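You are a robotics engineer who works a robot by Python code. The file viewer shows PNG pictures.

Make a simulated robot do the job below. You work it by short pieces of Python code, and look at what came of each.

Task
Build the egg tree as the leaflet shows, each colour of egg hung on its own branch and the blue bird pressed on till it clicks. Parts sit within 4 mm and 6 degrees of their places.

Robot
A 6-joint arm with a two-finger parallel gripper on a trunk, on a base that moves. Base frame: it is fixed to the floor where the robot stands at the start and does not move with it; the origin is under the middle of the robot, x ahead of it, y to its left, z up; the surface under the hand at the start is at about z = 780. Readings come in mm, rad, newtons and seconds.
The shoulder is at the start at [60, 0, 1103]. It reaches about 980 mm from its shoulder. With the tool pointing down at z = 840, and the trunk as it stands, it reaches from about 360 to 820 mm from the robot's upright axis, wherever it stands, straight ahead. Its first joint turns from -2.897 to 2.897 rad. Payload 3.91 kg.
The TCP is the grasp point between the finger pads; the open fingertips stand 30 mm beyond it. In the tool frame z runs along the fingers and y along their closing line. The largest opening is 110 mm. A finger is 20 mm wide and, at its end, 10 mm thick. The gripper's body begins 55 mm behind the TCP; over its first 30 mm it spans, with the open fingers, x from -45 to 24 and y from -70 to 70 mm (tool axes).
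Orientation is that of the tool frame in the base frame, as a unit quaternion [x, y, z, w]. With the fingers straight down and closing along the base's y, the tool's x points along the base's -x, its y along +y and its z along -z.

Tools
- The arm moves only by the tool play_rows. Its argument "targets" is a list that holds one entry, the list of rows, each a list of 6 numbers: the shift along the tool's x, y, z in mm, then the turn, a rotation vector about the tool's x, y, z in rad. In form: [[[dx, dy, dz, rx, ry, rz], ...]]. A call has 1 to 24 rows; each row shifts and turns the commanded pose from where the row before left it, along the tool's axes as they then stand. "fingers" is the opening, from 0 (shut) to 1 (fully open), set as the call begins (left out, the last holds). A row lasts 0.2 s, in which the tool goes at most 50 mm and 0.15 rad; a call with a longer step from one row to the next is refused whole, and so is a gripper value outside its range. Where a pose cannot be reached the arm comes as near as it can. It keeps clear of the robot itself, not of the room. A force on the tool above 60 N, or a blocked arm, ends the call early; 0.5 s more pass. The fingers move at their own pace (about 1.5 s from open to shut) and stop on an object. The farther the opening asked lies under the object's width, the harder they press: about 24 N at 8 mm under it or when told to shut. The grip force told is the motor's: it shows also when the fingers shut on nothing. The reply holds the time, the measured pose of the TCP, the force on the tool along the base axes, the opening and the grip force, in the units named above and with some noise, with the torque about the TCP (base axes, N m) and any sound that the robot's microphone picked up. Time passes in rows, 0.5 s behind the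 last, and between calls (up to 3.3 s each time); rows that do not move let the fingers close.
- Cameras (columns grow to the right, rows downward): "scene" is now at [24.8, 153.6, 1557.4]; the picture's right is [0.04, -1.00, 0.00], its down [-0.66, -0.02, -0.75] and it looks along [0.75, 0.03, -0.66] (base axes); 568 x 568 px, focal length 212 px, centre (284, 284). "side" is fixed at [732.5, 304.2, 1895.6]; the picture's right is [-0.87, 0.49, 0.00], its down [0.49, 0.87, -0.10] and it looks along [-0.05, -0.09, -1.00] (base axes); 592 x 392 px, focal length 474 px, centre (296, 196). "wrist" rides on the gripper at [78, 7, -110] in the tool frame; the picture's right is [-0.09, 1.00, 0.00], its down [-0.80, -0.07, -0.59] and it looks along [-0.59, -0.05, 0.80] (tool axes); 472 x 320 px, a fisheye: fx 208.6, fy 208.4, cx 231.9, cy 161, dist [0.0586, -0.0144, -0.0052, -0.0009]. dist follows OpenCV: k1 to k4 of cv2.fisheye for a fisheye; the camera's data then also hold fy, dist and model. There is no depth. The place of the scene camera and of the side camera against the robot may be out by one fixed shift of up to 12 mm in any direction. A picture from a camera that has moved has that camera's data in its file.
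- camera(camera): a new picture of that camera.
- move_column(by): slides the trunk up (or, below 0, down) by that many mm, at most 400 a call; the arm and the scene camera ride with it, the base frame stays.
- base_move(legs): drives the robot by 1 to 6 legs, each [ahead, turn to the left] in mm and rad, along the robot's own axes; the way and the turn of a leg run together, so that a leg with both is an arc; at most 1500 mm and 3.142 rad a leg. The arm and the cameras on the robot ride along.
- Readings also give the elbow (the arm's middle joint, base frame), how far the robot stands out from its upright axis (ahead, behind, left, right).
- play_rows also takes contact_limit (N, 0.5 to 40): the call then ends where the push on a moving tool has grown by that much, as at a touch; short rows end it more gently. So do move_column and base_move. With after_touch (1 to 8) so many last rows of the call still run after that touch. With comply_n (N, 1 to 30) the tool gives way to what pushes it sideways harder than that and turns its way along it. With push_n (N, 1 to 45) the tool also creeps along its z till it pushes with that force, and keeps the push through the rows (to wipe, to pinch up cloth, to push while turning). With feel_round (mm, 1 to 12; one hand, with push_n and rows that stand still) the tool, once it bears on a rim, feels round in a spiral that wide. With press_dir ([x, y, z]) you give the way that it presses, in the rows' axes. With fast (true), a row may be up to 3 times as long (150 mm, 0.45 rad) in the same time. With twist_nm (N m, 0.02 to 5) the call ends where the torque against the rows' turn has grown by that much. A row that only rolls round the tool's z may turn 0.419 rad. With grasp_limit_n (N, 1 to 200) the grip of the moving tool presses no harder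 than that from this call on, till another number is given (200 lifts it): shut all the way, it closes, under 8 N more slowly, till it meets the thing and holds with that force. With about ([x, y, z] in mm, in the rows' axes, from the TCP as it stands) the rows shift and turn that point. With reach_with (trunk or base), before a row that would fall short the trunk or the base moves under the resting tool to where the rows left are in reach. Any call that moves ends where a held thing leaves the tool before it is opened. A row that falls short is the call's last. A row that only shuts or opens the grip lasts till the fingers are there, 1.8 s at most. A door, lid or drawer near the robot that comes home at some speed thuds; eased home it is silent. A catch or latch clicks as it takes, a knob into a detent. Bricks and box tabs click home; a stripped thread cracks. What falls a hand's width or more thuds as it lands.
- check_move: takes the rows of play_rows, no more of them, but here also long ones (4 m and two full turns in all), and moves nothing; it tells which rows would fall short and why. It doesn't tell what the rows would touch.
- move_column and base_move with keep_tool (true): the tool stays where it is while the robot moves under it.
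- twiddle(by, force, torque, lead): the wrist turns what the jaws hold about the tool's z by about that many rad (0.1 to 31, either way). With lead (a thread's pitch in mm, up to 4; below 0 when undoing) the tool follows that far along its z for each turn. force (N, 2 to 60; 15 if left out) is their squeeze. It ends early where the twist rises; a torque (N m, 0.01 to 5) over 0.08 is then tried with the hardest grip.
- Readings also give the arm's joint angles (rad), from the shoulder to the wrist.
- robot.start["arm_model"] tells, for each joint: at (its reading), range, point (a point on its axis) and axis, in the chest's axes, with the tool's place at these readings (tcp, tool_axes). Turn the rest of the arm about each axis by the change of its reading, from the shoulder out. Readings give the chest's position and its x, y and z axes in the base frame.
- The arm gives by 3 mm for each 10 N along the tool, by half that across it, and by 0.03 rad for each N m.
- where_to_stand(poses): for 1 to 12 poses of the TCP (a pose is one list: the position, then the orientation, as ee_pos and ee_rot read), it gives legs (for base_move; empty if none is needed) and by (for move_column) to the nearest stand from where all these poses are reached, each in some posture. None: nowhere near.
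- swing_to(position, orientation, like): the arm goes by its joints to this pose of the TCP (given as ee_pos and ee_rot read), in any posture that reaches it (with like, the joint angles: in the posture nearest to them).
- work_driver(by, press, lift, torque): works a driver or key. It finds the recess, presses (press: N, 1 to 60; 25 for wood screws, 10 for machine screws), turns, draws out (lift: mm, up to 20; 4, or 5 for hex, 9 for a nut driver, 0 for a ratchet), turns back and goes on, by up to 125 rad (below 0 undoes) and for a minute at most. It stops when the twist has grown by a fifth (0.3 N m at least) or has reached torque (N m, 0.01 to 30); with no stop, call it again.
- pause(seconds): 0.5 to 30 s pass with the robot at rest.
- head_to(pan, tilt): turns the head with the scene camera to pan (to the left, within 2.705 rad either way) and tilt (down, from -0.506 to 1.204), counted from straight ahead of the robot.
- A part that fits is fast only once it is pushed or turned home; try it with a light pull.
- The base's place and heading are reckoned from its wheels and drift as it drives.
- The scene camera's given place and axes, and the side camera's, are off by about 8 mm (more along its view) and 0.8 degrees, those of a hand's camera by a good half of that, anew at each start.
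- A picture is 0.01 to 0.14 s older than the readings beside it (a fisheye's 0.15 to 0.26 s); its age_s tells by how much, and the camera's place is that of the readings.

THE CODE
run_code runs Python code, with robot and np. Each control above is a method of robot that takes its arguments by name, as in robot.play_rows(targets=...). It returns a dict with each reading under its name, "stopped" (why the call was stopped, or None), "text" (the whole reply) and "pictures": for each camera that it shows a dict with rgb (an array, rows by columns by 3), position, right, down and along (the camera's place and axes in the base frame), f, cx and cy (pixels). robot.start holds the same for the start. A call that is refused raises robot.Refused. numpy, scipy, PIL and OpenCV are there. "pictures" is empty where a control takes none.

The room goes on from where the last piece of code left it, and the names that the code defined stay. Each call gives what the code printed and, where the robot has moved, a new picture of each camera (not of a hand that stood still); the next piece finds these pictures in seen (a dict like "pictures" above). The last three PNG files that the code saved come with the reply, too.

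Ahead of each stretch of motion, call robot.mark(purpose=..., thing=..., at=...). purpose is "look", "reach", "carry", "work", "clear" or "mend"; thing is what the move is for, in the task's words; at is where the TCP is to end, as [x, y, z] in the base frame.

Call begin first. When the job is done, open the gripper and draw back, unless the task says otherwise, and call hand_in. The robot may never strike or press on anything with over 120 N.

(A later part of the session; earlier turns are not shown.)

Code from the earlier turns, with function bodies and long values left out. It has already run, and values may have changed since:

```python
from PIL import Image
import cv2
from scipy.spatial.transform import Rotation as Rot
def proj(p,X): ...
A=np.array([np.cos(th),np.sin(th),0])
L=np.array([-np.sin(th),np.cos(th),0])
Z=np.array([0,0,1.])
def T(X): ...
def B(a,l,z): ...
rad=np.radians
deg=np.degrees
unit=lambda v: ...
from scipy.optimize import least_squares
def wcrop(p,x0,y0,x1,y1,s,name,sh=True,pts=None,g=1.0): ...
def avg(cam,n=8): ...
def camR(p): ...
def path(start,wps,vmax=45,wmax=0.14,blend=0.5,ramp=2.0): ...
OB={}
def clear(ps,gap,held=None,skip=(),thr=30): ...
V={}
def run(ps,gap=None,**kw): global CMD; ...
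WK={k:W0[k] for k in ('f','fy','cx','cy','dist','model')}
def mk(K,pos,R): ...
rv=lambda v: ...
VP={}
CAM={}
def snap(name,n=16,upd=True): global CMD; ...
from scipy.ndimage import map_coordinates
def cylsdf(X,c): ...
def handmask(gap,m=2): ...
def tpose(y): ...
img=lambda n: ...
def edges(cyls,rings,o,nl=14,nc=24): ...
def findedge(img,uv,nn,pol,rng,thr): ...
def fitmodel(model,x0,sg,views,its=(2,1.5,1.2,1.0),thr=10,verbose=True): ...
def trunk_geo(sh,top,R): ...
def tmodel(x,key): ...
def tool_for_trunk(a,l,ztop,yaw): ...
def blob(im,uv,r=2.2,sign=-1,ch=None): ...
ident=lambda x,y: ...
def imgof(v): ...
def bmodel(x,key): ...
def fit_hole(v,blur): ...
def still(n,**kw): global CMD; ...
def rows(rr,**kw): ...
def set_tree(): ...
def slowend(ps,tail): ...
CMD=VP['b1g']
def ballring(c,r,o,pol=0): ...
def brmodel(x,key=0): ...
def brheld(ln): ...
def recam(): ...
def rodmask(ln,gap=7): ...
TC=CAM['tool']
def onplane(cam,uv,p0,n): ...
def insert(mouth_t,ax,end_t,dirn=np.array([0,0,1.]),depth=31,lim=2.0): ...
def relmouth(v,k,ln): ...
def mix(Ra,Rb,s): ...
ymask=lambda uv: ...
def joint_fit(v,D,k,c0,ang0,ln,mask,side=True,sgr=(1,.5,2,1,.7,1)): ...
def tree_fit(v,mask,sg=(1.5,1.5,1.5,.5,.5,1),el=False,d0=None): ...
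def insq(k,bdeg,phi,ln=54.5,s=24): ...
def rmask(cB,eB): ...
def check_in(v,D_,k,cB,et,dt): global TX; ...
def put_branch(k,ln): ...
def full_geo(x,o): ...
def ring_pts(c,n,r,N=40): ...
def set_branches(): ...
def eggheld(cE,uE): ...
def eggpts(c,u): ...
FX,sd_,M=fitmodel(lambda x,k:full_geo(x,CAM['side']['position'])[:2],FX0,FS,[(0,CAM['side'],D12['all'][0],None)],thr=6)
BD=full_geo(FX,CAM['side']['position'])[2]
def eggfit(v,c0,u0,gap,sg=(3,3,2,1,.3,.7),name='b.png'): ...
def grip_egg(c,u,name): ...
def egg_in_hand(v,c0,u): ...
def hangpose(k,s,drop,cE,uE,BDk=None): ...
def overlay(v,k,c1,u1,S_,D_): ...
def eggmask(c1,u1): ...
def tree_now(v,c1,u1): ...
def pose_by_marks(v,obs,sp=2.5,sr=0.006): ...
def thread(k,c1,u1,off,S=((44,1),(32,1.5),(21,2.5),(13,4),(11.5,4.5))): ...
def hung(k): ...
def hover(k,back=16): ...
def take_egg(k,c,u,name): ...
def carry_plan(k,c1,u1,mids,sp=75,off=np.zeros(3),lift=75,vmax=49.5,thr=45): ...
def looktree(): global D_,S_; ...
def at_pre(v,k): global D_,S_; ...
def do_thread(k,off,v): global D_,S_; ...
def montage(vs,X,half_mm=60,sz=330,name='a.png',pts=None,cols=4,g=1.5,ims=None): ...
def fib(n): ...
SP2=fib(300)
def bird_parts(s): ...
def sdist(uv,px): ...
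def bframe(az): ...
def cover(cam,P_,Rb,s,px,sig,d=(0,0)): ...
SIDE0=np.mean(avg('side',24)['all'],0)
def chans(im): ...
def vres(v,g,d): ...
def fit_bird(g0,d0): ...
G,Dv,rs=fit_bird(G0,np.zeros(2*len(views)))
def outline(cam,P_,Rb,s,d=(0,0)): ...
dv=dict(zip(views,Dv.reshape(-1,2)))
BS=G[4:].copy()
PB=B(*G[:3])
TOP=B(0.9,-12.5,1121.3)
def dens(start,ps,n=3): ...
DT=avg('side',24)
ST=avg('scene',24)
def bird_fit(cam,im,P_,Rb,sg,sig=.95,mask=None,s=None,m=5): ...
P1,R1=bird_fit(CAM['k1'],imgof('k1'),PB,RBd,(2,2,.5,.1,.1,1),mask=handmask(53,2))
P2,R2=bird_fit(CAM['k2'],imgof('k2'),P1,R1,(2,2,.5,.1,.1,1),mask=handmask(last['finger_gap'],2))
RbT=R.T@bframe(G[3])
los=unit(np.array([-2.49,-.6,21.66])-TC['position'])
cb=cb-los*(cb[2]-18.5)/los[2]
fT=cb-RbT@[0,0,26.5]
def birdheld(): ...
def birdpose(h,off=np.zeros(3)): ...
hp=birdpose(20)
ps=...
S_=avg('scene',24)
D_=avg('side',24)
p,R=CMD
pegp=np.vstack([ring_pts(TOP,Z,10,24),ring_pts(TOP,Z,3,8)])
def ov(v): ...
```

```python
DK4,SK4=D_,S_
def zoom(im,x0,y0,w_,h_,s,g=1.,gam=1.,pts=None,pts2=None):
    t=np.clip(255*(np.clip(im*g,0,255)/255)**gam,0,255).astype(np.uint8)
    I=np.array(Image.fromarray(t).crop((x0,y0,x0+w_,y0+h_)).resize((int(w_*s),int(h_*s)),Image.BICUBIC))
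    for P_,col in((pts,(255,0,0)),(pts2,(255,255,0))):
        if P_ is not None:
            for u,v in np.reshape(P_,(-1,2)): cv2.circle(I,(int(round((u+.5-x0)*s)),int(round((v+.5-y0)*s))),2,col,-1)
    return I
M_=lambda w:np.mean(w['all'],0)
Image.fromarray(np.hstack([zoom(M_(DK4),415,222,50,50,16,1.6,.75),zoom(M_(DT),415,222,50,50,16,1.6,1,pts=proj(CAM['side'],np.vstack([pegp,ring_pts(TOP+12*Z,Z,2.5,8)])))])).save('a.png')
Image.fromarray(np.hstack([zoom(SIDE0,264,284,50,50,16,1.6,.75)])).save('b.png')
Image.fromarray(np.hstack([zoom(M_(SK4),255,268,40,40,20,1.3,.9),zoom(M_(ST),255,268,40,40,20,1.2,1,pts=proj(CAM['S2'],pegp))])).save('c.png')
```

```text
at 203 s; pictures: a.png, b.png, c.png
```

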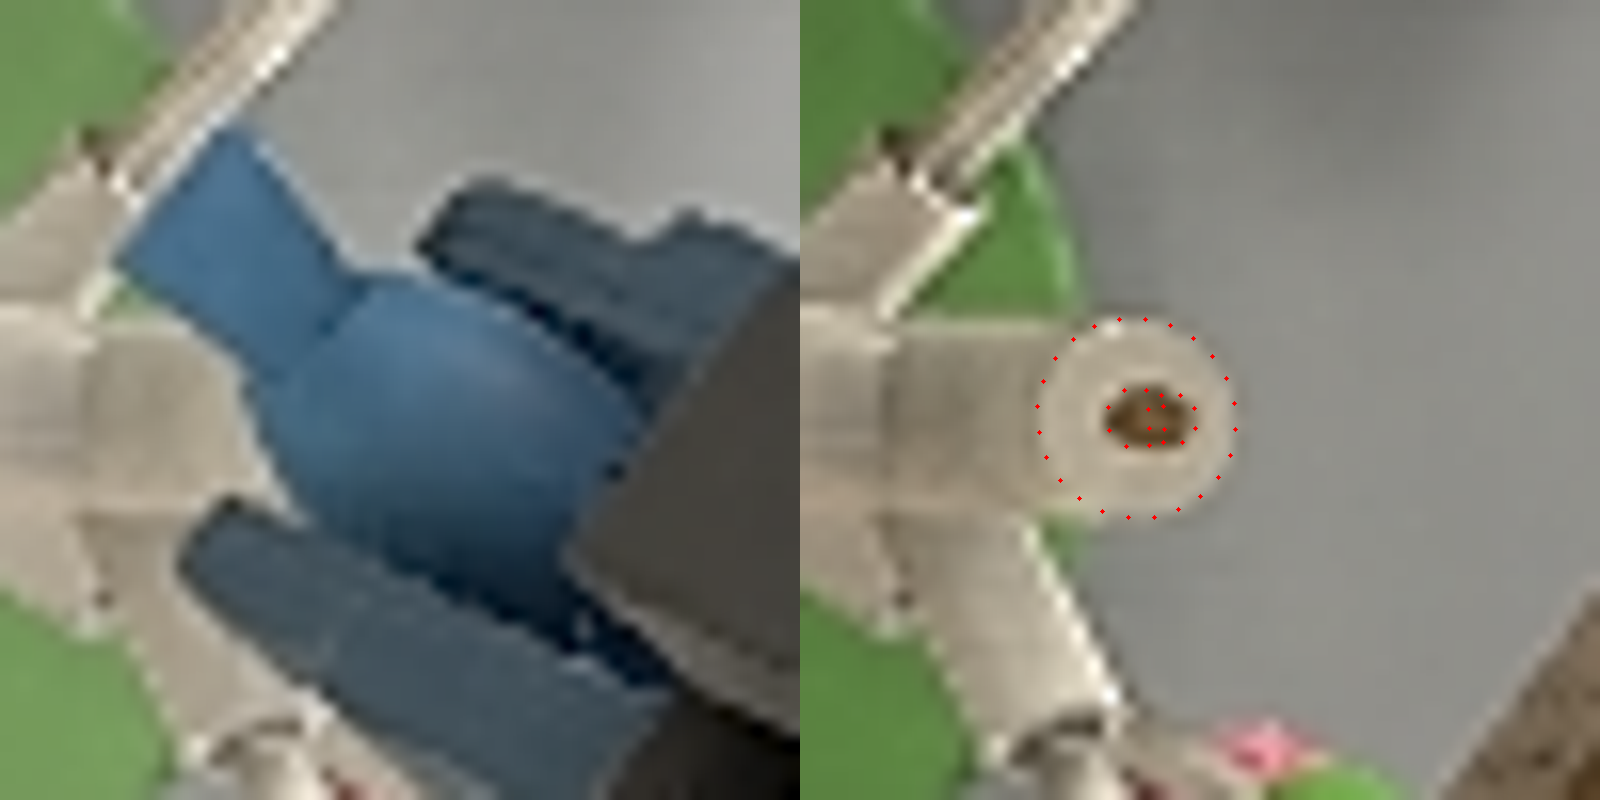

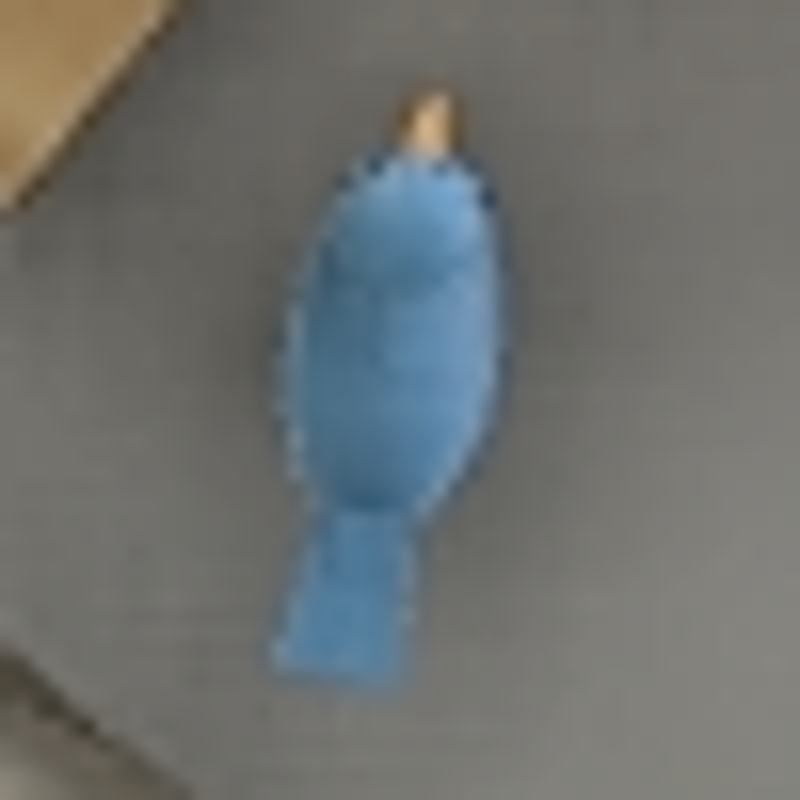

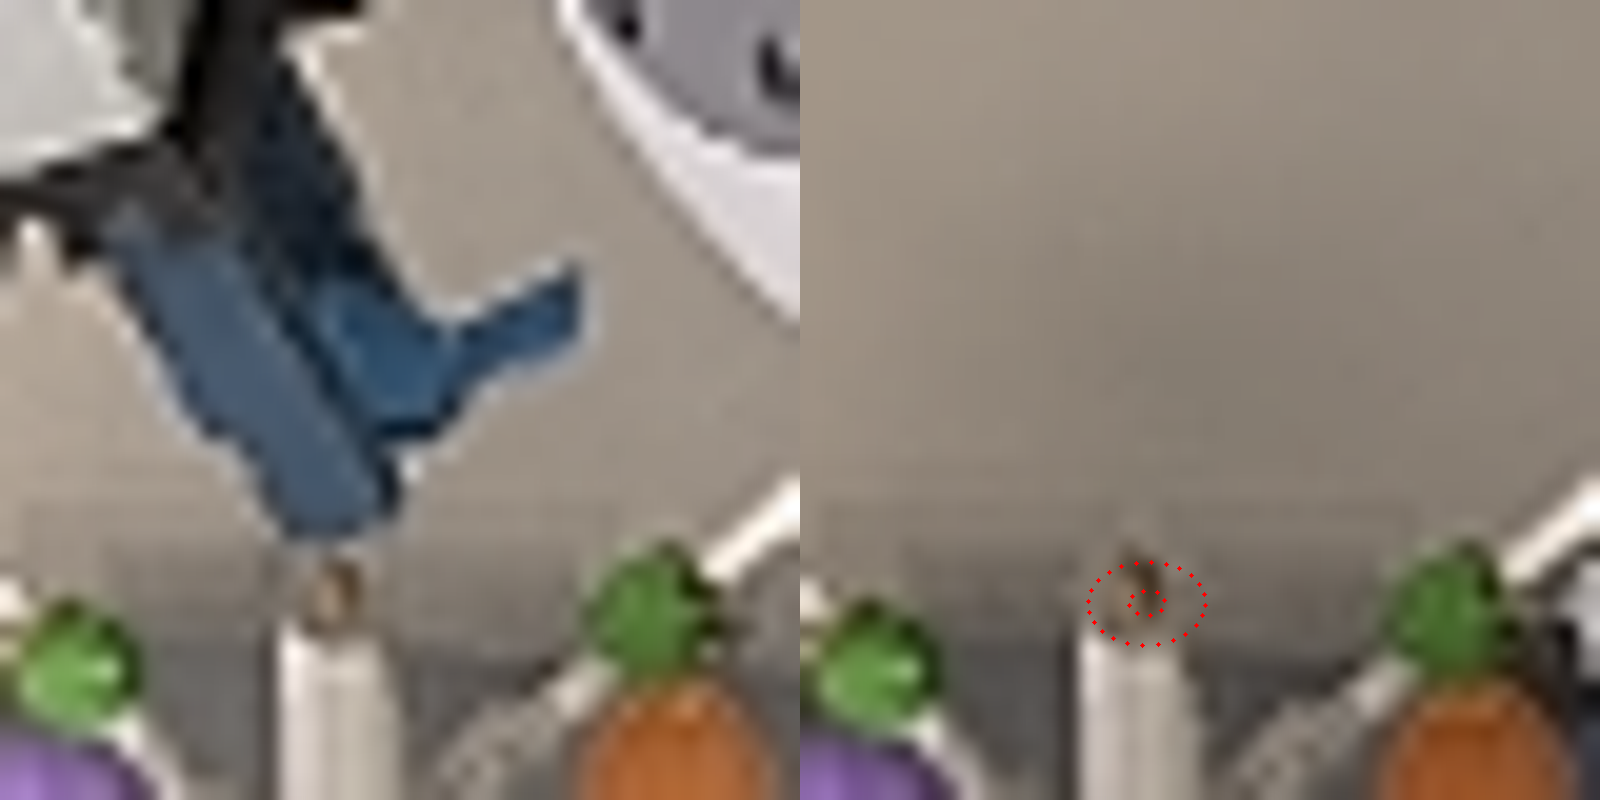

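```python
from scipy.ndimage import gaussian_filter
BN2=['fr','bx','bz','ra','rb','rc','hx','hz','hr','t0z','t1x','t1z','tw','k1x','kz','kr','tw0','k0z']
BS2=np.r_[BS,6,BS[14]]; BS2[12]=9
an2=np.linspace(0,2*np.pi,56,endpoint=False); CI2=np.c_[np.cos(an2),np.sin(an2)]
def ell_sil(c,r,o):
    q=(o-c)/r; d=np.linalg.norm(q); n=q/d; e1=unit(np.cross(n,[0.01,1,0.02])); e2=np.cross(n,e1)
    return c+(n/d+np.sqrt(1-1/d**2)*(CI2[:,:1]*e1+CI2[:,1:]*e2))*r
def bird_edges(s,o):
    """outline points in the bird's frame seen from o; fixed count; with part ids"""
    fr,bx,bz,ra,rb,rc,hx,hz,hr,t0z,t1x,t1z,tw,k1x,kz,kr,tw0,k0z=s
    E=[ell_sil(np.array([bx,0,bz]),np.array([ra,rb,rc]),o),ell_sil(np.array([hx,0,hz]),np.full(3,hr),o)[::2]]
    t=np.linspace(.3,.88,7)[:,None]; u=np.linspace(.18,.82,8)[:,None]
    c=np.array([[-20,-tw0,t0z],[t1x,-tw,t1z],[t1x,tw,t1z],[-20,tw0,t0z]])
    E+=[c[0]+t*(c[1]-c[0]),c[1]+u*(c[2]-c[1]),c[3]+t*(c[2]-c[3])]
    a0=np.arctan2(o[1],o[0]); da=np.arccos(min(1,fr/np.hypot(*o[:2]))); aa=a0+np.linspace(-da,da,19)[1:-1]
    E.append(np.c_[fr*np.cos(aa),fr*np.sin(aa),0*aa])
    for sg in(-1,1): E.append(np.array([[fr*np.cos(a0+sg*da),fr*np.sin(a0+sg*da),z] for z in np.linspace(1,14,7)]))
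    b0=np.array([hx+hr-1,0,k0z]); b1=np.array([k1x,0,kz]); sd=unit(np.cross(b1-b0,o-b0)); t=np.linspace(.1,.65,4)[:,None]
    for sg in(-1,1): E.append(b0+sg*kr*sd+t*(b1-b0-sg*kr*sd))
    Tn=[np.gradient(e,axis=0) for e in E]
    return np.vstack(E),np.vstack(Tn),np.concatenate([[k]*len(e) for k,e in zip([1,2,3,3,3,0,0,0,4,4],E)])
def parts2(s):
    d=bird_parts(s[:16]); d['tail']=np.array([[-20,-s[16],s[9]],[s[10],-s[12],s[11]],[s[10],s[12],s[11]],[-20,s[16],s[9]]]); return d
def bird_meas(cam,im,P_,Rb,s,rng,mask=None,thr=4):
    o=Rb.T@(cam['position']-P_); X,Tn,pid=bird_edges(s,o); uv=proj(cam,P_+X@Rb.T); t=proj(cam,P_+(X+.05*Tn)@Rb.T)-uv; t/=np.linalg.norm(t,axis=1)[:,None]; nn=t[:,::-1]*[1,-1]
    D=np.array([sdist(proj(cam,P_+q@Rb.T),uv) for q in parts2(s).values()]); ok=np.ones(len(X),bool)
    for k in range(4): ok[pid==k]=np.delete(D,k,0).min(0)[pid==k]>1.2
    if mask is not None: ok&=mask(uv)
    ds=np.arange(-rng,rng+.01,.05); Y=im@[.3,.5,.2]; C=np.stack([Y,(im[...,2]-im[...,0])*.8],-1)
    def smp(d):
        q=uv[:,None]+(ds+d)[None,:,None]*nn[:,None]
        return np.mean([np.stack([map_coordinates(C[...,c],[q[...,1]+e*t[:,1:2],q[...,0]+e*t[:,:1]],order=3,mode='nearest') for c in range(2)],-1) for e in(-.5,.5)],0)
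    g=np.linalg.norm(smp(.5)-smp(-.5),axis=2); j=g.argmax(1); ok&=(j>0)&(j<len(ds)-1)&(g.max(1)>thr)
    return ok,(uv+ds[j][:,None]*nn)[ok],nn[ok]
def bird_res(cam,P_,Rb,s,m):
    X=bird_edges(s,Rb.T@(cam['position']-P_))[0][m[0]]; return ((proj(cam,P_+X@Rb.T)-m[1])*m[2]).sum(1)
views2=['e1','e2','pu1','pu2','or1','or2','k1','k2','pu3','pu4','p4','t6','t9','u2','u5','b5g','side']
IM={v:(SIDE0 if v=='side' else imgof(v)) for v in views2}
MK={v:None for v in views2}; MK['k2']=handmask(40,2); MK['p4']=handmask(38,3)
OF={}
for v in views2:
    if v in dv:
        cam=CAM[v]; X=PB+Z*26; u0=proj(cam,X)+dv[v]; OF[v]=least_squares(lambda x:np.r_[(proj(cam,X+x)-u0)*10,x*.1],np.zeros(3)).x
OF['k1']=P1-PB; OF['k2']=(P2-PB)*.5; OF['p4']=OF['pu4']; OF['t9']=OF['t6']; OF['u5']=OF['u2']
x=np.r_[BS2,G[3],np.concatenate([OF[v] for v in views2])]; ns=len(BS2)
for rng in(2,1.5,1.2,1):
    MS={v:bird_meas(CAM[v],IM[v],PB+x[ns+1+3*i:ns+4+3*i],bframe(x[ns]),x[:ns],rng,MK[v]) for i,v in enumerate(views2)}
    def f(x):
        o=x[ns+1:].reshape(-1,3)
        return np.concatenate([bird_res(CAM[v],PB+o[i],bframe(x[ns]),x[:ns],MS[v])/.25 for i,v in enumerate(views2)]+[(x[:ns]-BS2)/3,(o-o.mean(0)).ravel()/1.3])
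    rs=least_squares(f,x,loss='soft_l1',max_nfev=12); x=rs.x; print(rs.cost,len(rs.fun))
sd=np.sqrt(np.diag(np.linalg.inv(rs.jac.T@rs.jac)))
BS3=x[:ns].copy(); print({k:(round(float(a),1),round(float(b),2)) for k,a,b in zip(BN2,BS3,sd)},x[ns]); O3=dict(zip(views2,x[ns+1:].reshape(-1,3))); AZB=x[ns]
print({v:T(PB+o).round(1).tolist() for v,o in O3.items()})
def epts(v):
    cam=CAM[v]; Rb=bframe(AZB); P_=PB+O3[v]; return P_+bird_edges(BS3,Rb.T@(cam['position']-P_))[0][MS[v][0]]@Rb.T
montage([v for v in views2 if v!='t9'],PB+Z*28,half_mm=52,name='a.png',pts=epts,ims={'side':SIDE0})
```

```text
631.5673996210814 1374
592.1554099789261 1386
567.2474950469868 1382
546.6862837955092 1377
{'fr': (10.8, 0.05), 'bx': (0.1, 0.1), 'bz': (26.9, 0.11), 'ra': (25.3, 0.13), 'rb': (14.7, 0.05), 'rc': (14.7, 0.13), 'hx': (18.8, 0.2), 'hz': (41.8, 0.22), 'hr': (10.1, 0.13), 't0z': (26.9, 0.48), 't1x': (-43.4, 0.15), 't1z': (46.1, 0.15), 'tw': (9.5, 0.11), 'k1x': (40.1, 0.51), 'kz': (40.1, 0.27), 'kr': (2.7, 0.07), 'tw0': (5.9, 0.16), 'k0z': (41.8, 0.18)} -28.67884685312344
{'e1': [255.3, -123.1, 778.9], 'e2': [256.2, -123.4, 779.4], 'pu1': [255.1, -122.7, 779.6], 'pu2': [254.7, -123.3, 778.8], 'or1': [256.5, -123.8, 777.9], 'or2': [254.8, -122.9, 779.1], 'k1': [255.8, -122.1, 778.8], 'k2': [255.8, -121.4, 777.8], 'pu3': [251.2, -122.3, 780.5], 'pu4': [251.4, -122.1, 781.4], 'p4': [253.3, -124.6, 779.0], 't6': [253.1, -121.8, 780.3], 't9': [252.6, -123.4, 780.0], 'u2': [254.1, -123.0, 778.3], 'u5': [253.3, -123.4, 776.8], 'b5g': [254.4, -121.6, 778.5], 'side': [253.4, -123.0, 778.9]}
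at 203 s; pictures: a.png
```

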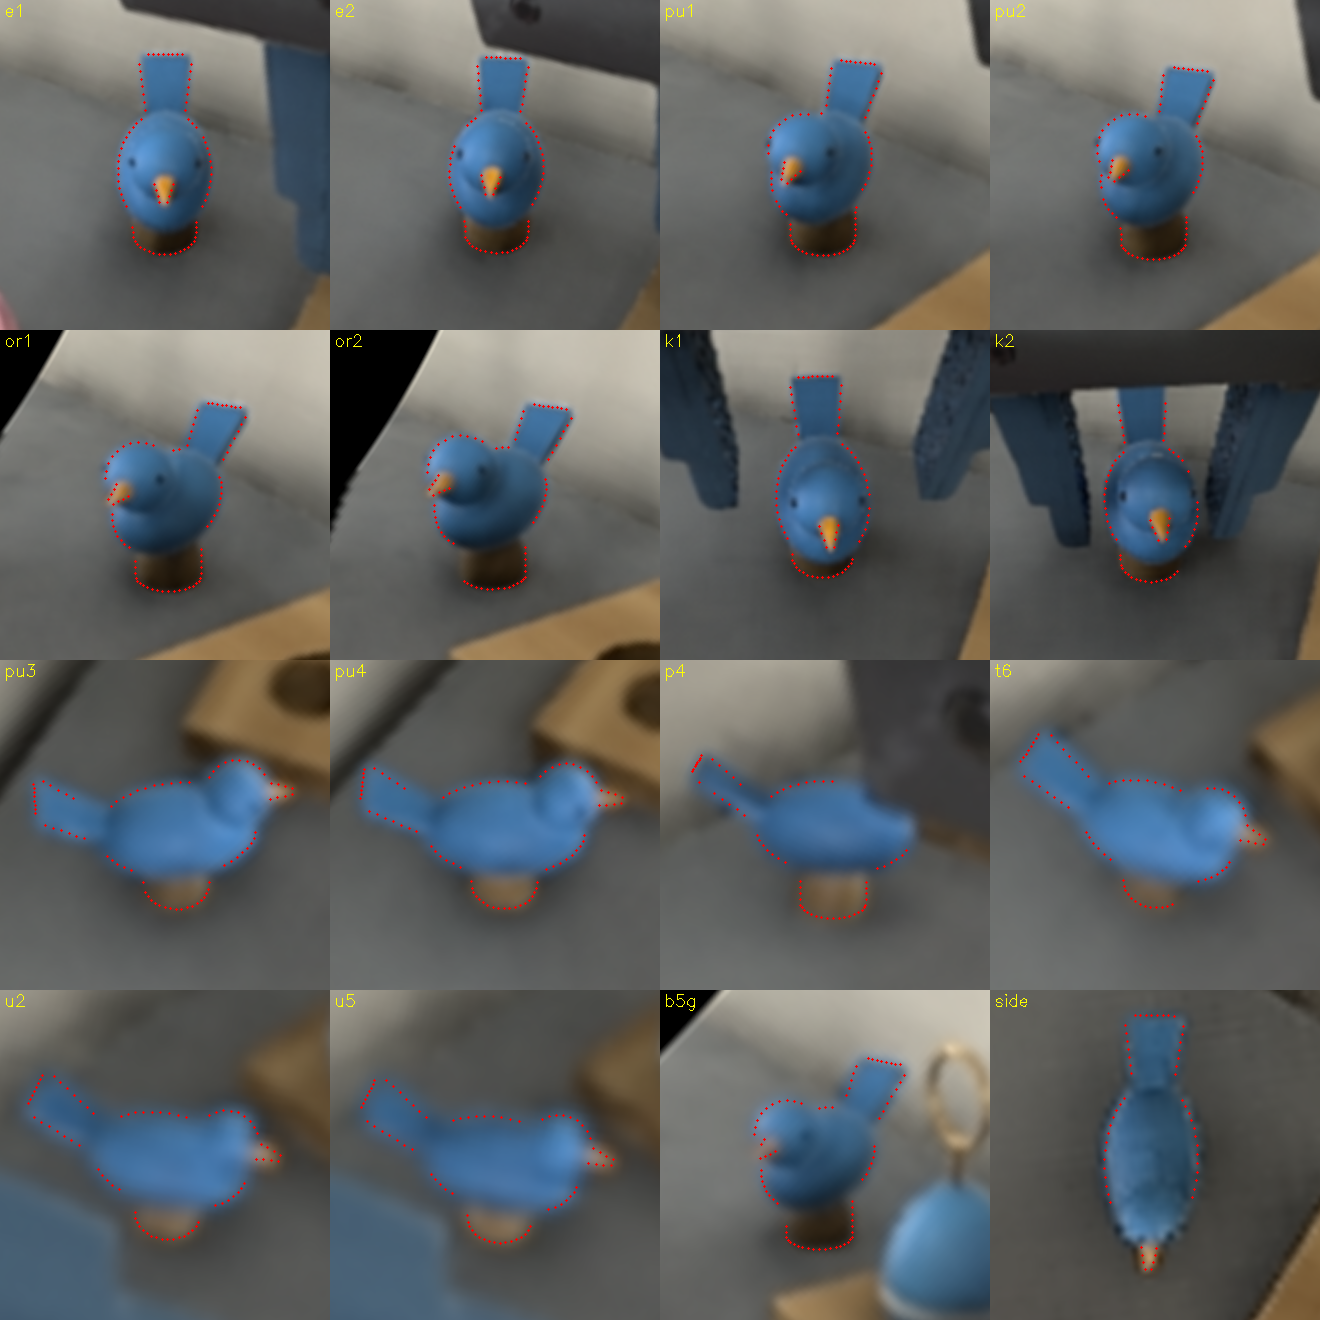

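```python
def toolcam(p,R): return mk(WK,p+R@TC['position'],R@camR(TC))
def hand_vs_tree(v,x0=None,show_=True):
    p,R=VP[v]; cam=CAM[v]; hm_=handmask(30,3); bu=[proj(TC,fT+q@RbT.T) for q in parts2(BS3).values()]
    eg=[proj(cam,hung(k)[0,:3]+SP2*21) for k in BD]
    def mk_(uv): return hm_(uv)&(np.min([sdist(q,uv) for q in bu],0)>2)
    def mdl(x,k):
        y=FX.copy(); y[:6]+=x; cy,ri,_=full_geo(y,cam['position']); return cy,ri
    x,s,M=fitmodel(mdl,np.zeros(6) if x0 is None else x0,[3,3,2,.35,.35,.4],[(0,cam,imgof(v),mk_)],its=(4,3,2,1.2),thr=7); print('tree shift',x,s)
    y=FX.copy(); y[:6]+=x; t0,R0=tpose(FX[:6]); t1,R1=tpose(y[:6]); dR=R0@R1.T
    if show_: wcrop(V[v],120,0,330,150,6,'b.png',g=1.2,pts=proj(cam,edges(*mdl(x,0),cam['position'])[0][M[0][0]]))
    return t0+dR@(p-t1),dR@R,x
print(T(tpose(FX[:6])[0]),FX[:6])
pt,Rt_,xt=hand_vs_tree('k4'); print(T(pt),T(VP['k4'][0]))
```

```text
[   0.9   -12.52 1121.26] [   0.9   -12.52 1121.26    0.35    0.2     0.49]
n [390] rms px 0.43047700109507797
tree shift [-1.63 -1.69  1.68  0.1  -0.37  0.22] [0.05 0.17 0.23 0.05 0.03 0.03]
[   6.13   -2.54 1186.05] [   4.04   -4.32 1187.77]
at 203 s; pictures: b.png
```

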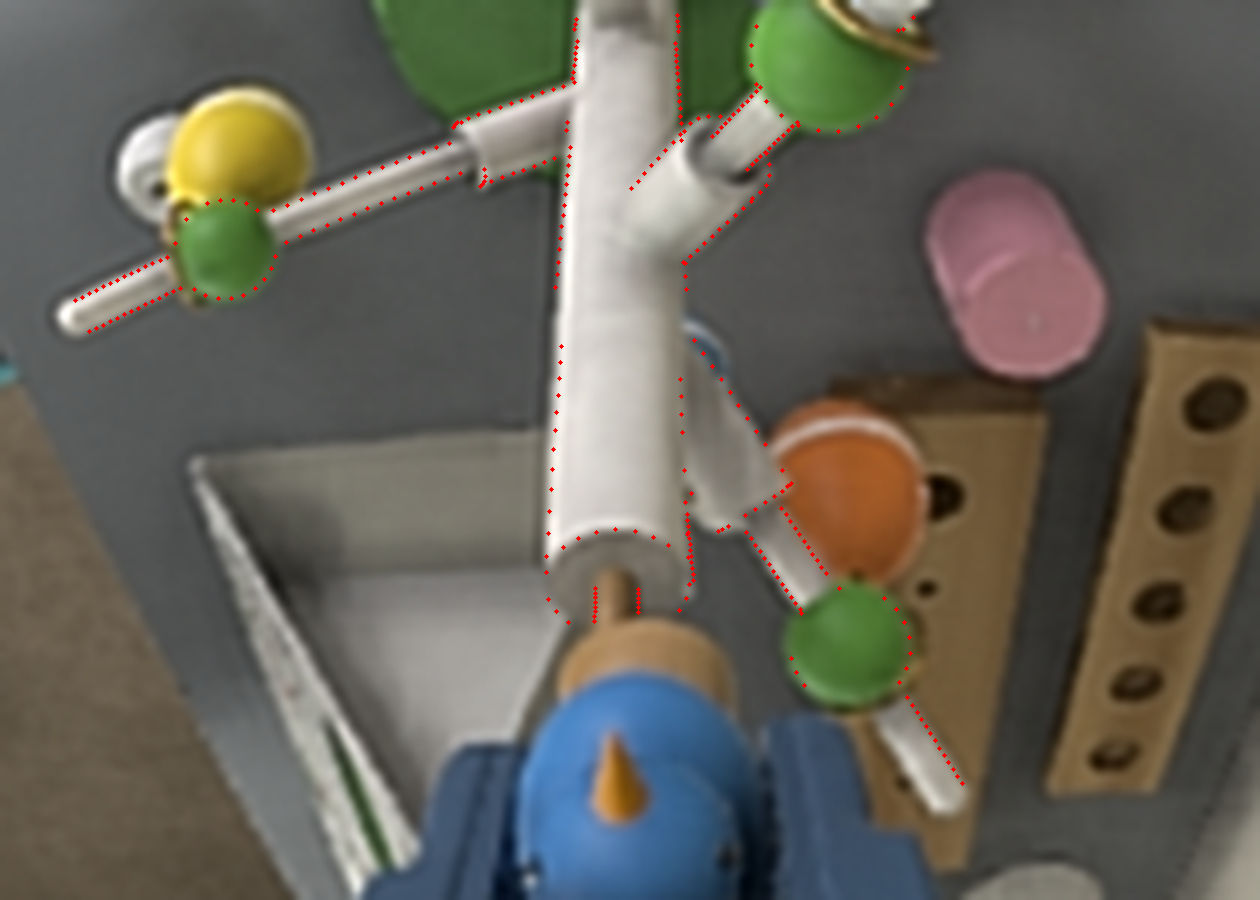

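```python
def fingmask(cam,p,R,gap,m=1.2):
    bx=lambda lo,hi:np.array([[x,y,z] for x in(lo[0],hi[0]) for y in(lo[1],hi[1]) for z in(lo[2],hi[2])],float)
    Bs=[bx((-26,-66,-112),(26,66,-55)),bx((-47,-20,-112),(0,20,-62))]
    for s in(-1,1): Bs+=[bx((-10,s*gap/2,0),(10,s*(gap/2+10),30)),bx((-11,s*gap/2,-55),(11,s*(gap/2+15),0))]
    o=R.T@(cam['position']-p); U=[proj(cam,p+b@R.T) for i,b in enumerate(Bs) if i<2 or b[0,1]*o[1]>0]
    return lambda uv:np.min([sdist(q,uv) for q in U],0)>m
def bird_now(v,pt,Rt_,D_,S_,x0=None,name='a.png'):
    cw=toolcam(pt,Rt_); CAM[v+'t']=cw; P0_=pt+Rt_@fT; R0_=VP[v][1]@RbT
    x=np.zeros(6) if x0 is None else np.array(x0,float)
    def ps_(x):
        R2=R0_@Rot.from_rotvec(rad(x[3:])).as_matrix(); return P0_+x[0]*A+x[1]*L+x[2]*Z+(R0_-R2)@[0,0,27],R2
    vw=[(cw,imgof(v),handmask(28,2),.25),(CAM['side'],M_(D_),fingmask(CAM['side'],pt,Rt_,28),.2)]
    for rng in(2.5,2,1.5,1):
        MS=[bird_meas(c,im,*ps_(x),BS3,rng,m) for c,im,m,_ in vw]
        f=lambda x:np.concatenate([bird_res(c,*ps_(x),BS3,m)/s for (c,_,_,s),m in zip(vw,MS)]+[x/[5,5,5,.3,.3,.5]])
        rs=least_squares(f,x,loss='soft_l1'); x=rs.x
    sd=np.sqrt(np.diag(np.linalg.inv(rs.jac.T@rs.jac))); P_,Rb=ps_(x)
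    print('x',x.round(2),'sd',sd.round(2),'n',[int(m[0].sum()) for m in MS],'rms',np.sqrt(np.mean(rs.fun**2)).round(2))
    print('foot minus top (a,l,z)',(T(P_)-T(TOP)).round(2),'bird axes',deg(Rot.from_matrix(bframe(90.5).T@Rb).as_rotvec()).round(2),'foot in tool',(Rt_.T@(P_-pt)).round(2))
    def ov(k):
        cam=CAM[k]; X=P_+bird_edges(BS3,Rb.T@(cam['position']-P_))[0]@Rb.T
        return X[MS[0][0]] if k==v+'t' else X[MS[1][0]] if k=='side' else X
    montage([v+'t','side','S2'],TOP+Z*35,half_mm=55,sz=600,cols=3,name=name,pts=lambda k:np.vstack([ov(k),pegp]),ims={v+'t':imgof(v),'side':M_(D_),'S2':M_(S_)},g=1.3)
    return P_,Rb,x
Pb,Rb,xb=bird_now('k4',pt,Rt_,DK4,SK4,[0,2,2,0,0,0]); print(fT)
```

```text
x [ 0.36  1.48  0.7   0.23 -0.71  0.14] sd [0.05 0.11 0.14 0.14 0.21 0.08] n [46, 36] rms 1.2
foot minus top (a,l,z) [ 4.4   3.32 22.42] bird axes [ 0.56 -0.6  -0.03] foot in tool [10.56  0.06 41.53]
[ 9.17 -0.16 42.9 ]
at 203 s; pictures: a.png
```

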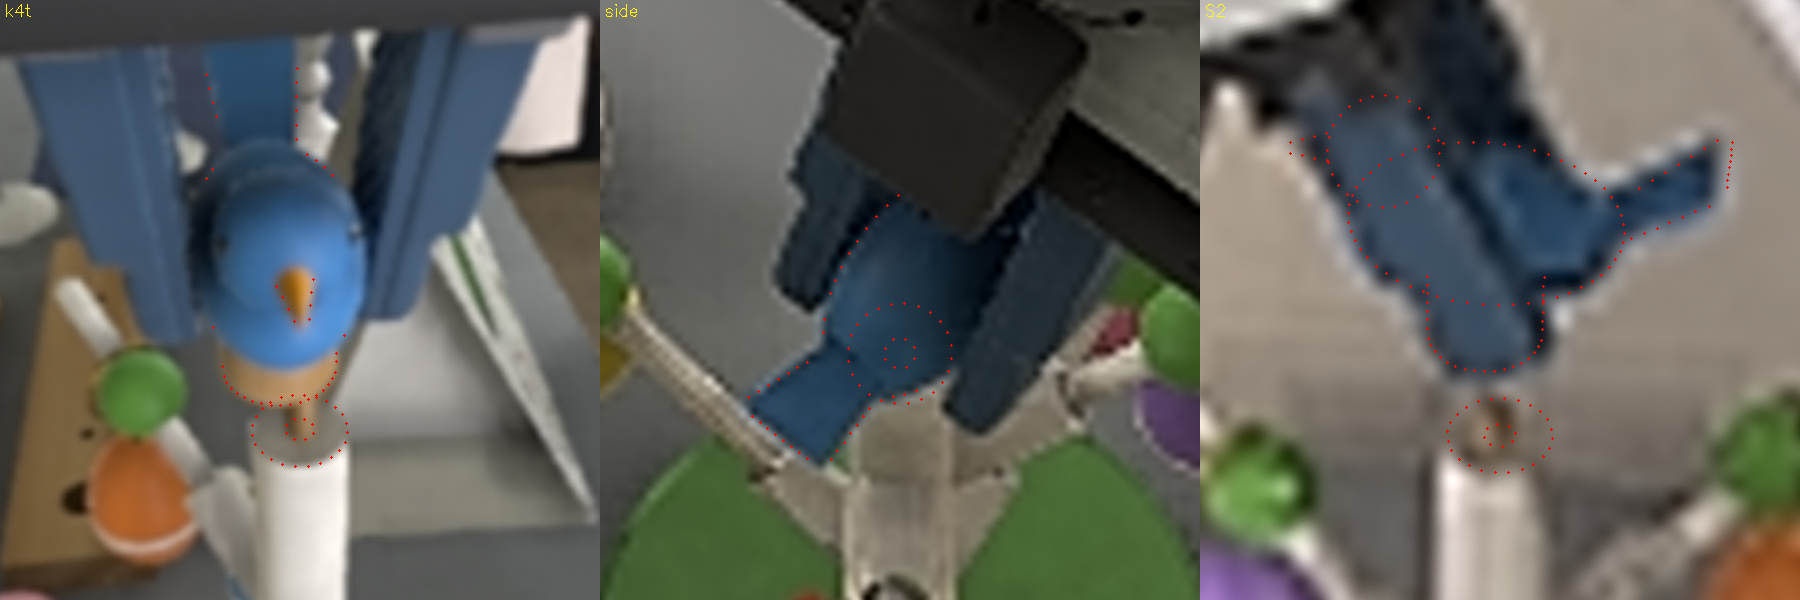

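```python
fT=Rt_.T@(Pb-pt); RbT=VP['k4'][1].T@Rb
p,R=CMD; d=-4.4*A-3.4*L
r=run([(p+d*.6-Z*2.5,R),(p+d-Z*5.5,R),(p+d-Z*8,R),(p+d-Z*8,R),(p+d-Z*8,R)],contact_limit=3)
w=snap('k5',24); S_=avg('scene',24); D_=avg('side',24)
pt,Rt_,xt=hand_vs_tree('k5',xt)
Pb,Rb,xb=bird_now('k5',pt,Rt_,D_,S_)
```

```text
t 204.2 stop None T [  -1.15   -7.85 1179.  ] F [-0.7, 0.6, 0.1] M [0.02, 0.01, 0.01] gap 27.8 24.4 q [-0.545, 0.485, 0.0, 1.593, -0.342, 1.314, 2.265]
    {'mean force': [-0.02, 0.44, 0.22], "joints allow a turn about the tool's z of": [0.698, -5.236]}
   err vs cmd (tool) [ 0.18 -0.77  0.77] [-1.94  1.91  0.45]
   fused [  -1.29   -7.69 1178.82] vs cmd [ 0.4  -0.91  0.88] [-0.19 -0.13  1.12]
n [386] rms px 0.44454254059595366
tree shift [-2.02 -0.62  0.85  0.1  -0.35  0.17] [0.05 0.16 0.21 0.05 0.03 0.04]
x [ 0.16  0.19  0.33 -0.19 -0.07  0.12] sd [0.05 0.13 0.15 0.16 0.18 0.08] n [47, 37] rms 1.45
foot minus top (a,l,z) [-0.34 -0.89 14.66] bird axes [ 0.33 -0.66  0.04] foot in tool [10.63  0.3  41.14]
at 204 s; pictures: scene, wrist, side, b.png, a.png
```

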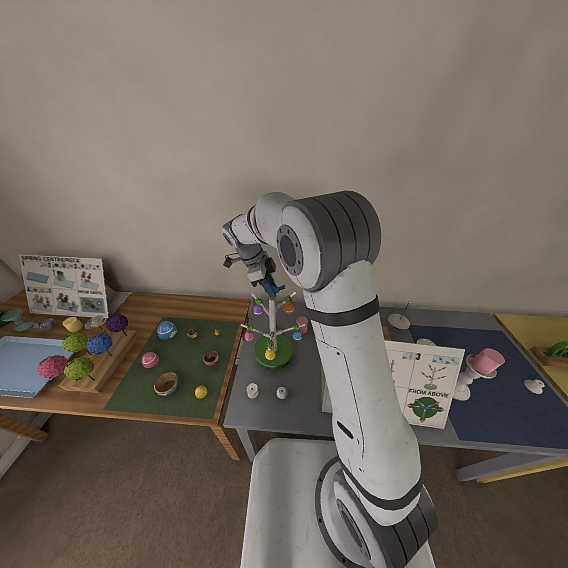

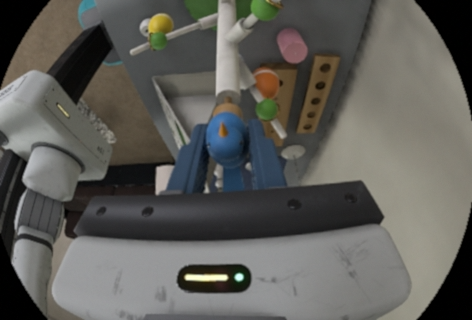

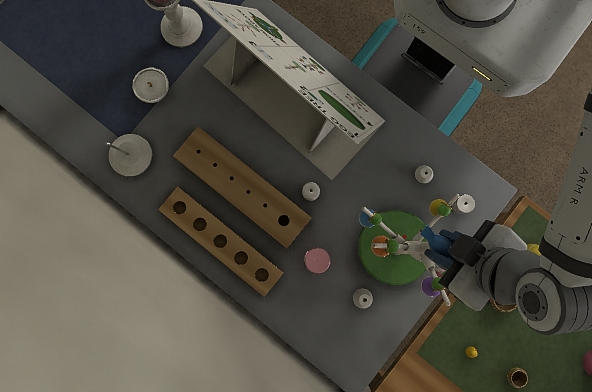

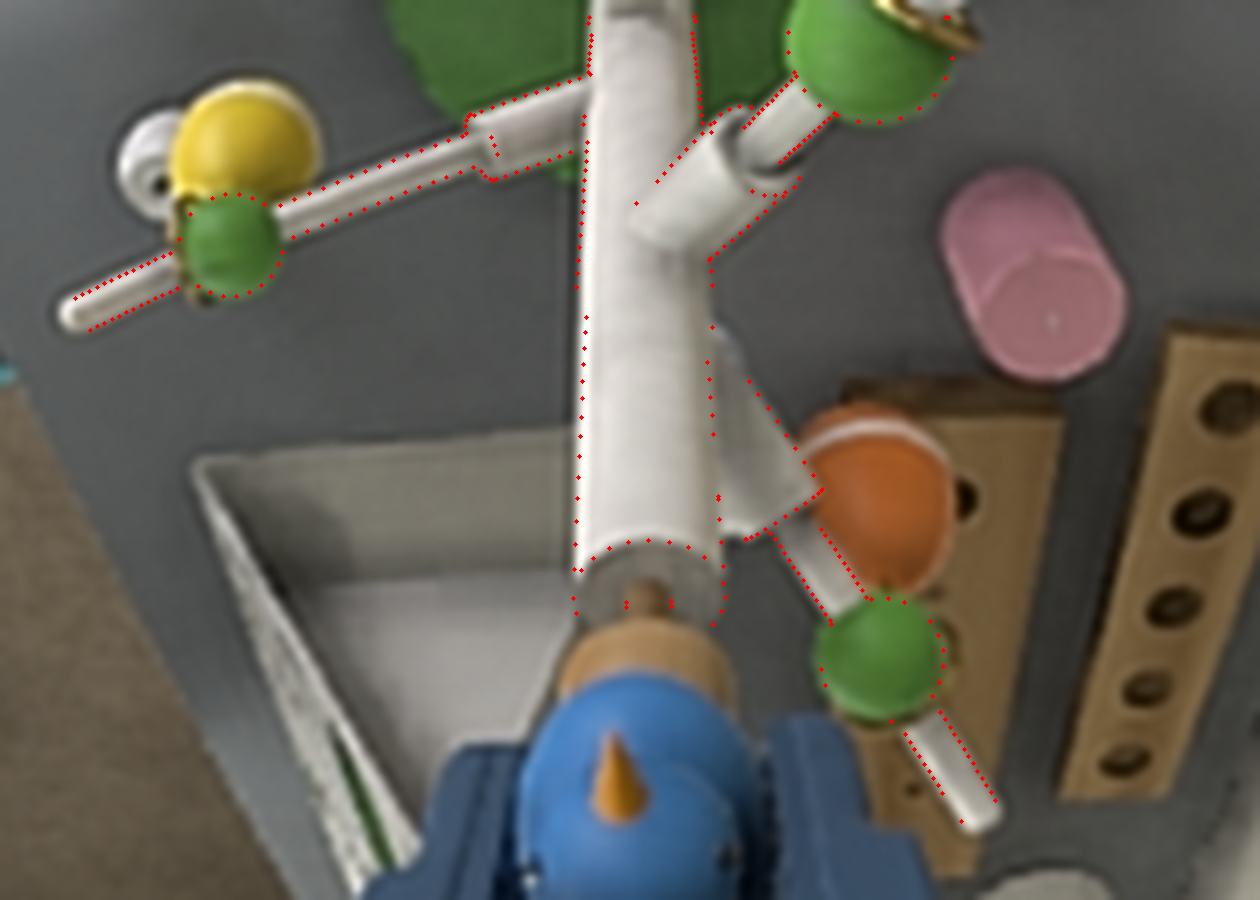

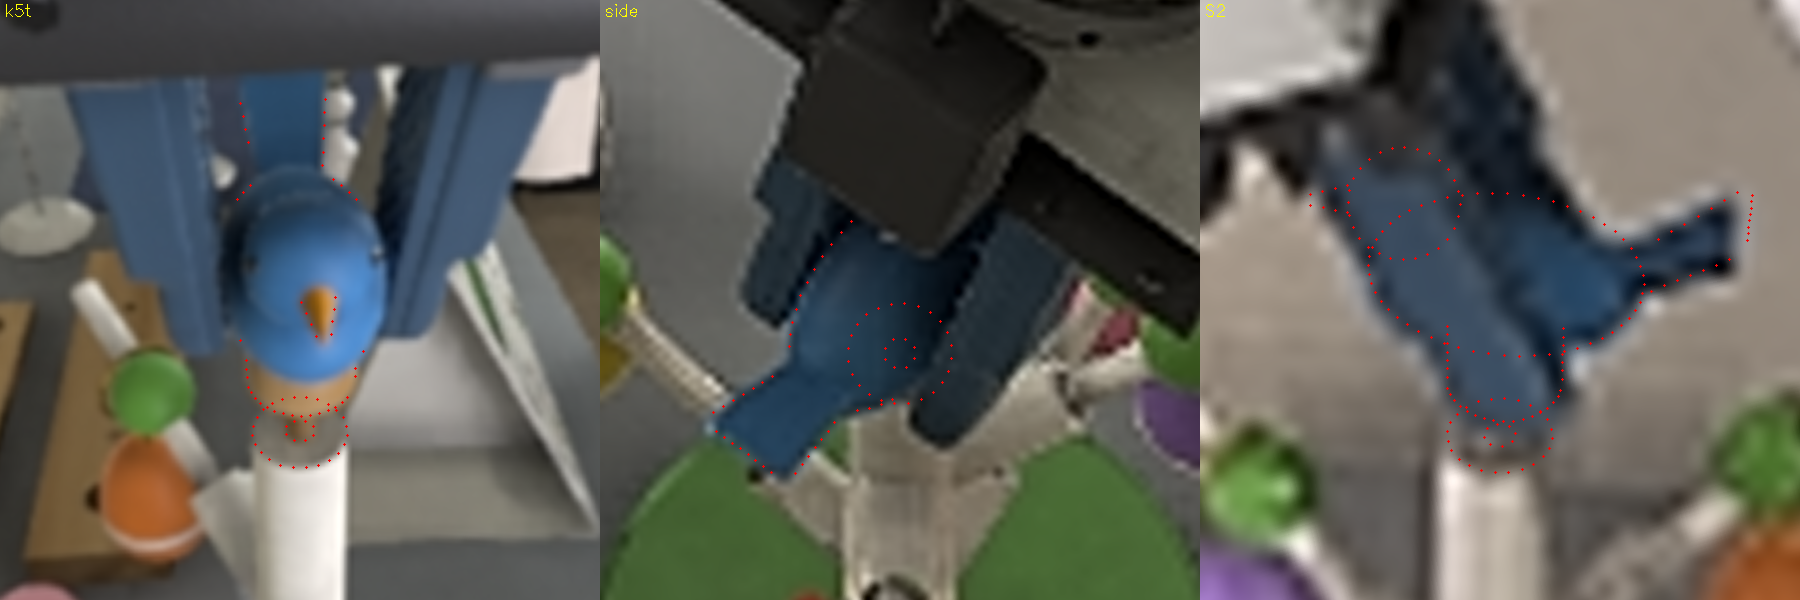

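```python
p,R=CMD; d=.3*A+.55*L
robot.mark(purpose='work',thing='blue bird',at=[float(v) for v in p+d-Z*14.7])
r=run([(p+d-Z*z,R) for z in(1.3,2.6,4,5.5,7.5,9.5,11.5,13.5,15)],contact_limit=3)
print(r['text'])
w=snap('k6',24); S_=avg('scene',12); D_=avg('side',24)
pt,Rt_,xt6=hand_vs_tree('k6',xt)
Pb,Rb,xb=bird_now('k6',pt,Rt_,D_,S_)
```

```text
t 206.8 stop stopped in row 9: the force on the tool changed by as much as was asked; the commanded pose now lies on the row's line, as far along as the tool got T [  -1.73   -7.94 1164.9 ] F [-0.5, 0.3, 0.9] M [0.03, -0.1, -0.01] gap 27.8 23.7 q [-0.546, 0.499, 0.0, 1.609, -0.346, 1.283, 2.278]
    {"joints allow a turn about the tool's z of": [0.698, -5.236], 'heard': 'snap', 'stopped in row 9': "the force on the tool changed by as much as was asked; the commanded pose now lies on the row's line, as far along as the tool got"}
t: 206.8
ee_pos: [540.4, 415.0, 1164.9]
ee_rot: [0.549, 0.812, -0.116, 0.162]
wrist_force: [-0.5, 0.3, 0.9]
ft_torque: [0.03, -0.1, -0.01]
finger_gap: 27.8
finger_force: 23.7
joint angles: [-0.546, 0.499, 0.0, 1.609, -0.346, 1.283, 2.278]
elbow: [314.1, 217.6, 1512.2]
joints allow a turn about the tool's z of: [0.698, -5.236]
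trunk travel left (down, up): [-603.0, 7.0]
robot x, y, heading: [129.0, 11.5, 0.4]
stands out: [596.0, 260.0, 357.0, 263.0]
chest position: [129.4, 11.8, 1177.4]
chest axes: [[0.9207, 0.3902, -0.0001], [-0.3902, 0.9207, 0.0], [0.0001, 0.0001, 1.0]]
head pan, tilt: [0.037, 0.717]
heard: snap
stopped in row 9: the force on the tool changed by as much as was asked; the commanded pose now lies on the row's line, as far along as the tool got
   err vs cmd (tool) [-1.16 -0.74 -0.67] [-1.75  2.04 -0.68]
t: 206.8
ee_pos: [540.4, 415.0, 1164.9]
ee_rot: [0.549, 0.812, -0.116, 0.162]
wrist_force: [-0.5, 0.3, 0.9]
ft_torque: [0.03, -0.1, -0.01]
finger_gap: 27.8
finger_force: 23.7
joint angles: [-0.546, 0.499, 0.0, 1.609, -0.346, 1.283, 2.278]
elbow: [314.1, 217.6, 1512.2]
joints allow a turn about the tool's z of: [0.698, -5.236]
trunk travel left (down, up): [-603.0, 7.0]
robot x, y, heading: [129.0, 11.5, 0.4]
stands out: [596.0, 260.0, 357.0, 263.0]
chest position: [129.4, 11.8, 1177.4]
chest axes: [[0.9207, 0.3902, -0.0001], [-0.3902, 0.9207, 0.0], [0.0001, 0.0001, 1.0]]
head pan, tilt: [0.037, 0.717]
heard: snap
stopped in row 9: the force on the tool changed by as much as was asked; the commanded pose now lies on the row's line, as far along as the tool got
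   fused [  -1.22   -7.71 1164.64] vs cmd [0.31 0.51 0.15] [-0.49 -1.53  0.12]
n [364] rms px 0.41482872597597426
tree shift [-2.54 -2.25  1.03  0.14 -0.32  0.18] [0.05 0.15 0.22 0.06 0.03 0.04]
x [-0.04 -0.84 -0.54 -0.48 -0.17  0.06] sd [0.05 0.11 0.14 0.19 0.19 0.09] n [44, 35] rms 1.51
foot minus top (a,l,z) [ 0.2  -0.29 -0.58] bird axes [-0.06 -0.79  0.05] foot in tool [10.07  0.26 42.33]
at 207 s; pictures: scene, wrist, side, b.png, a.png
```

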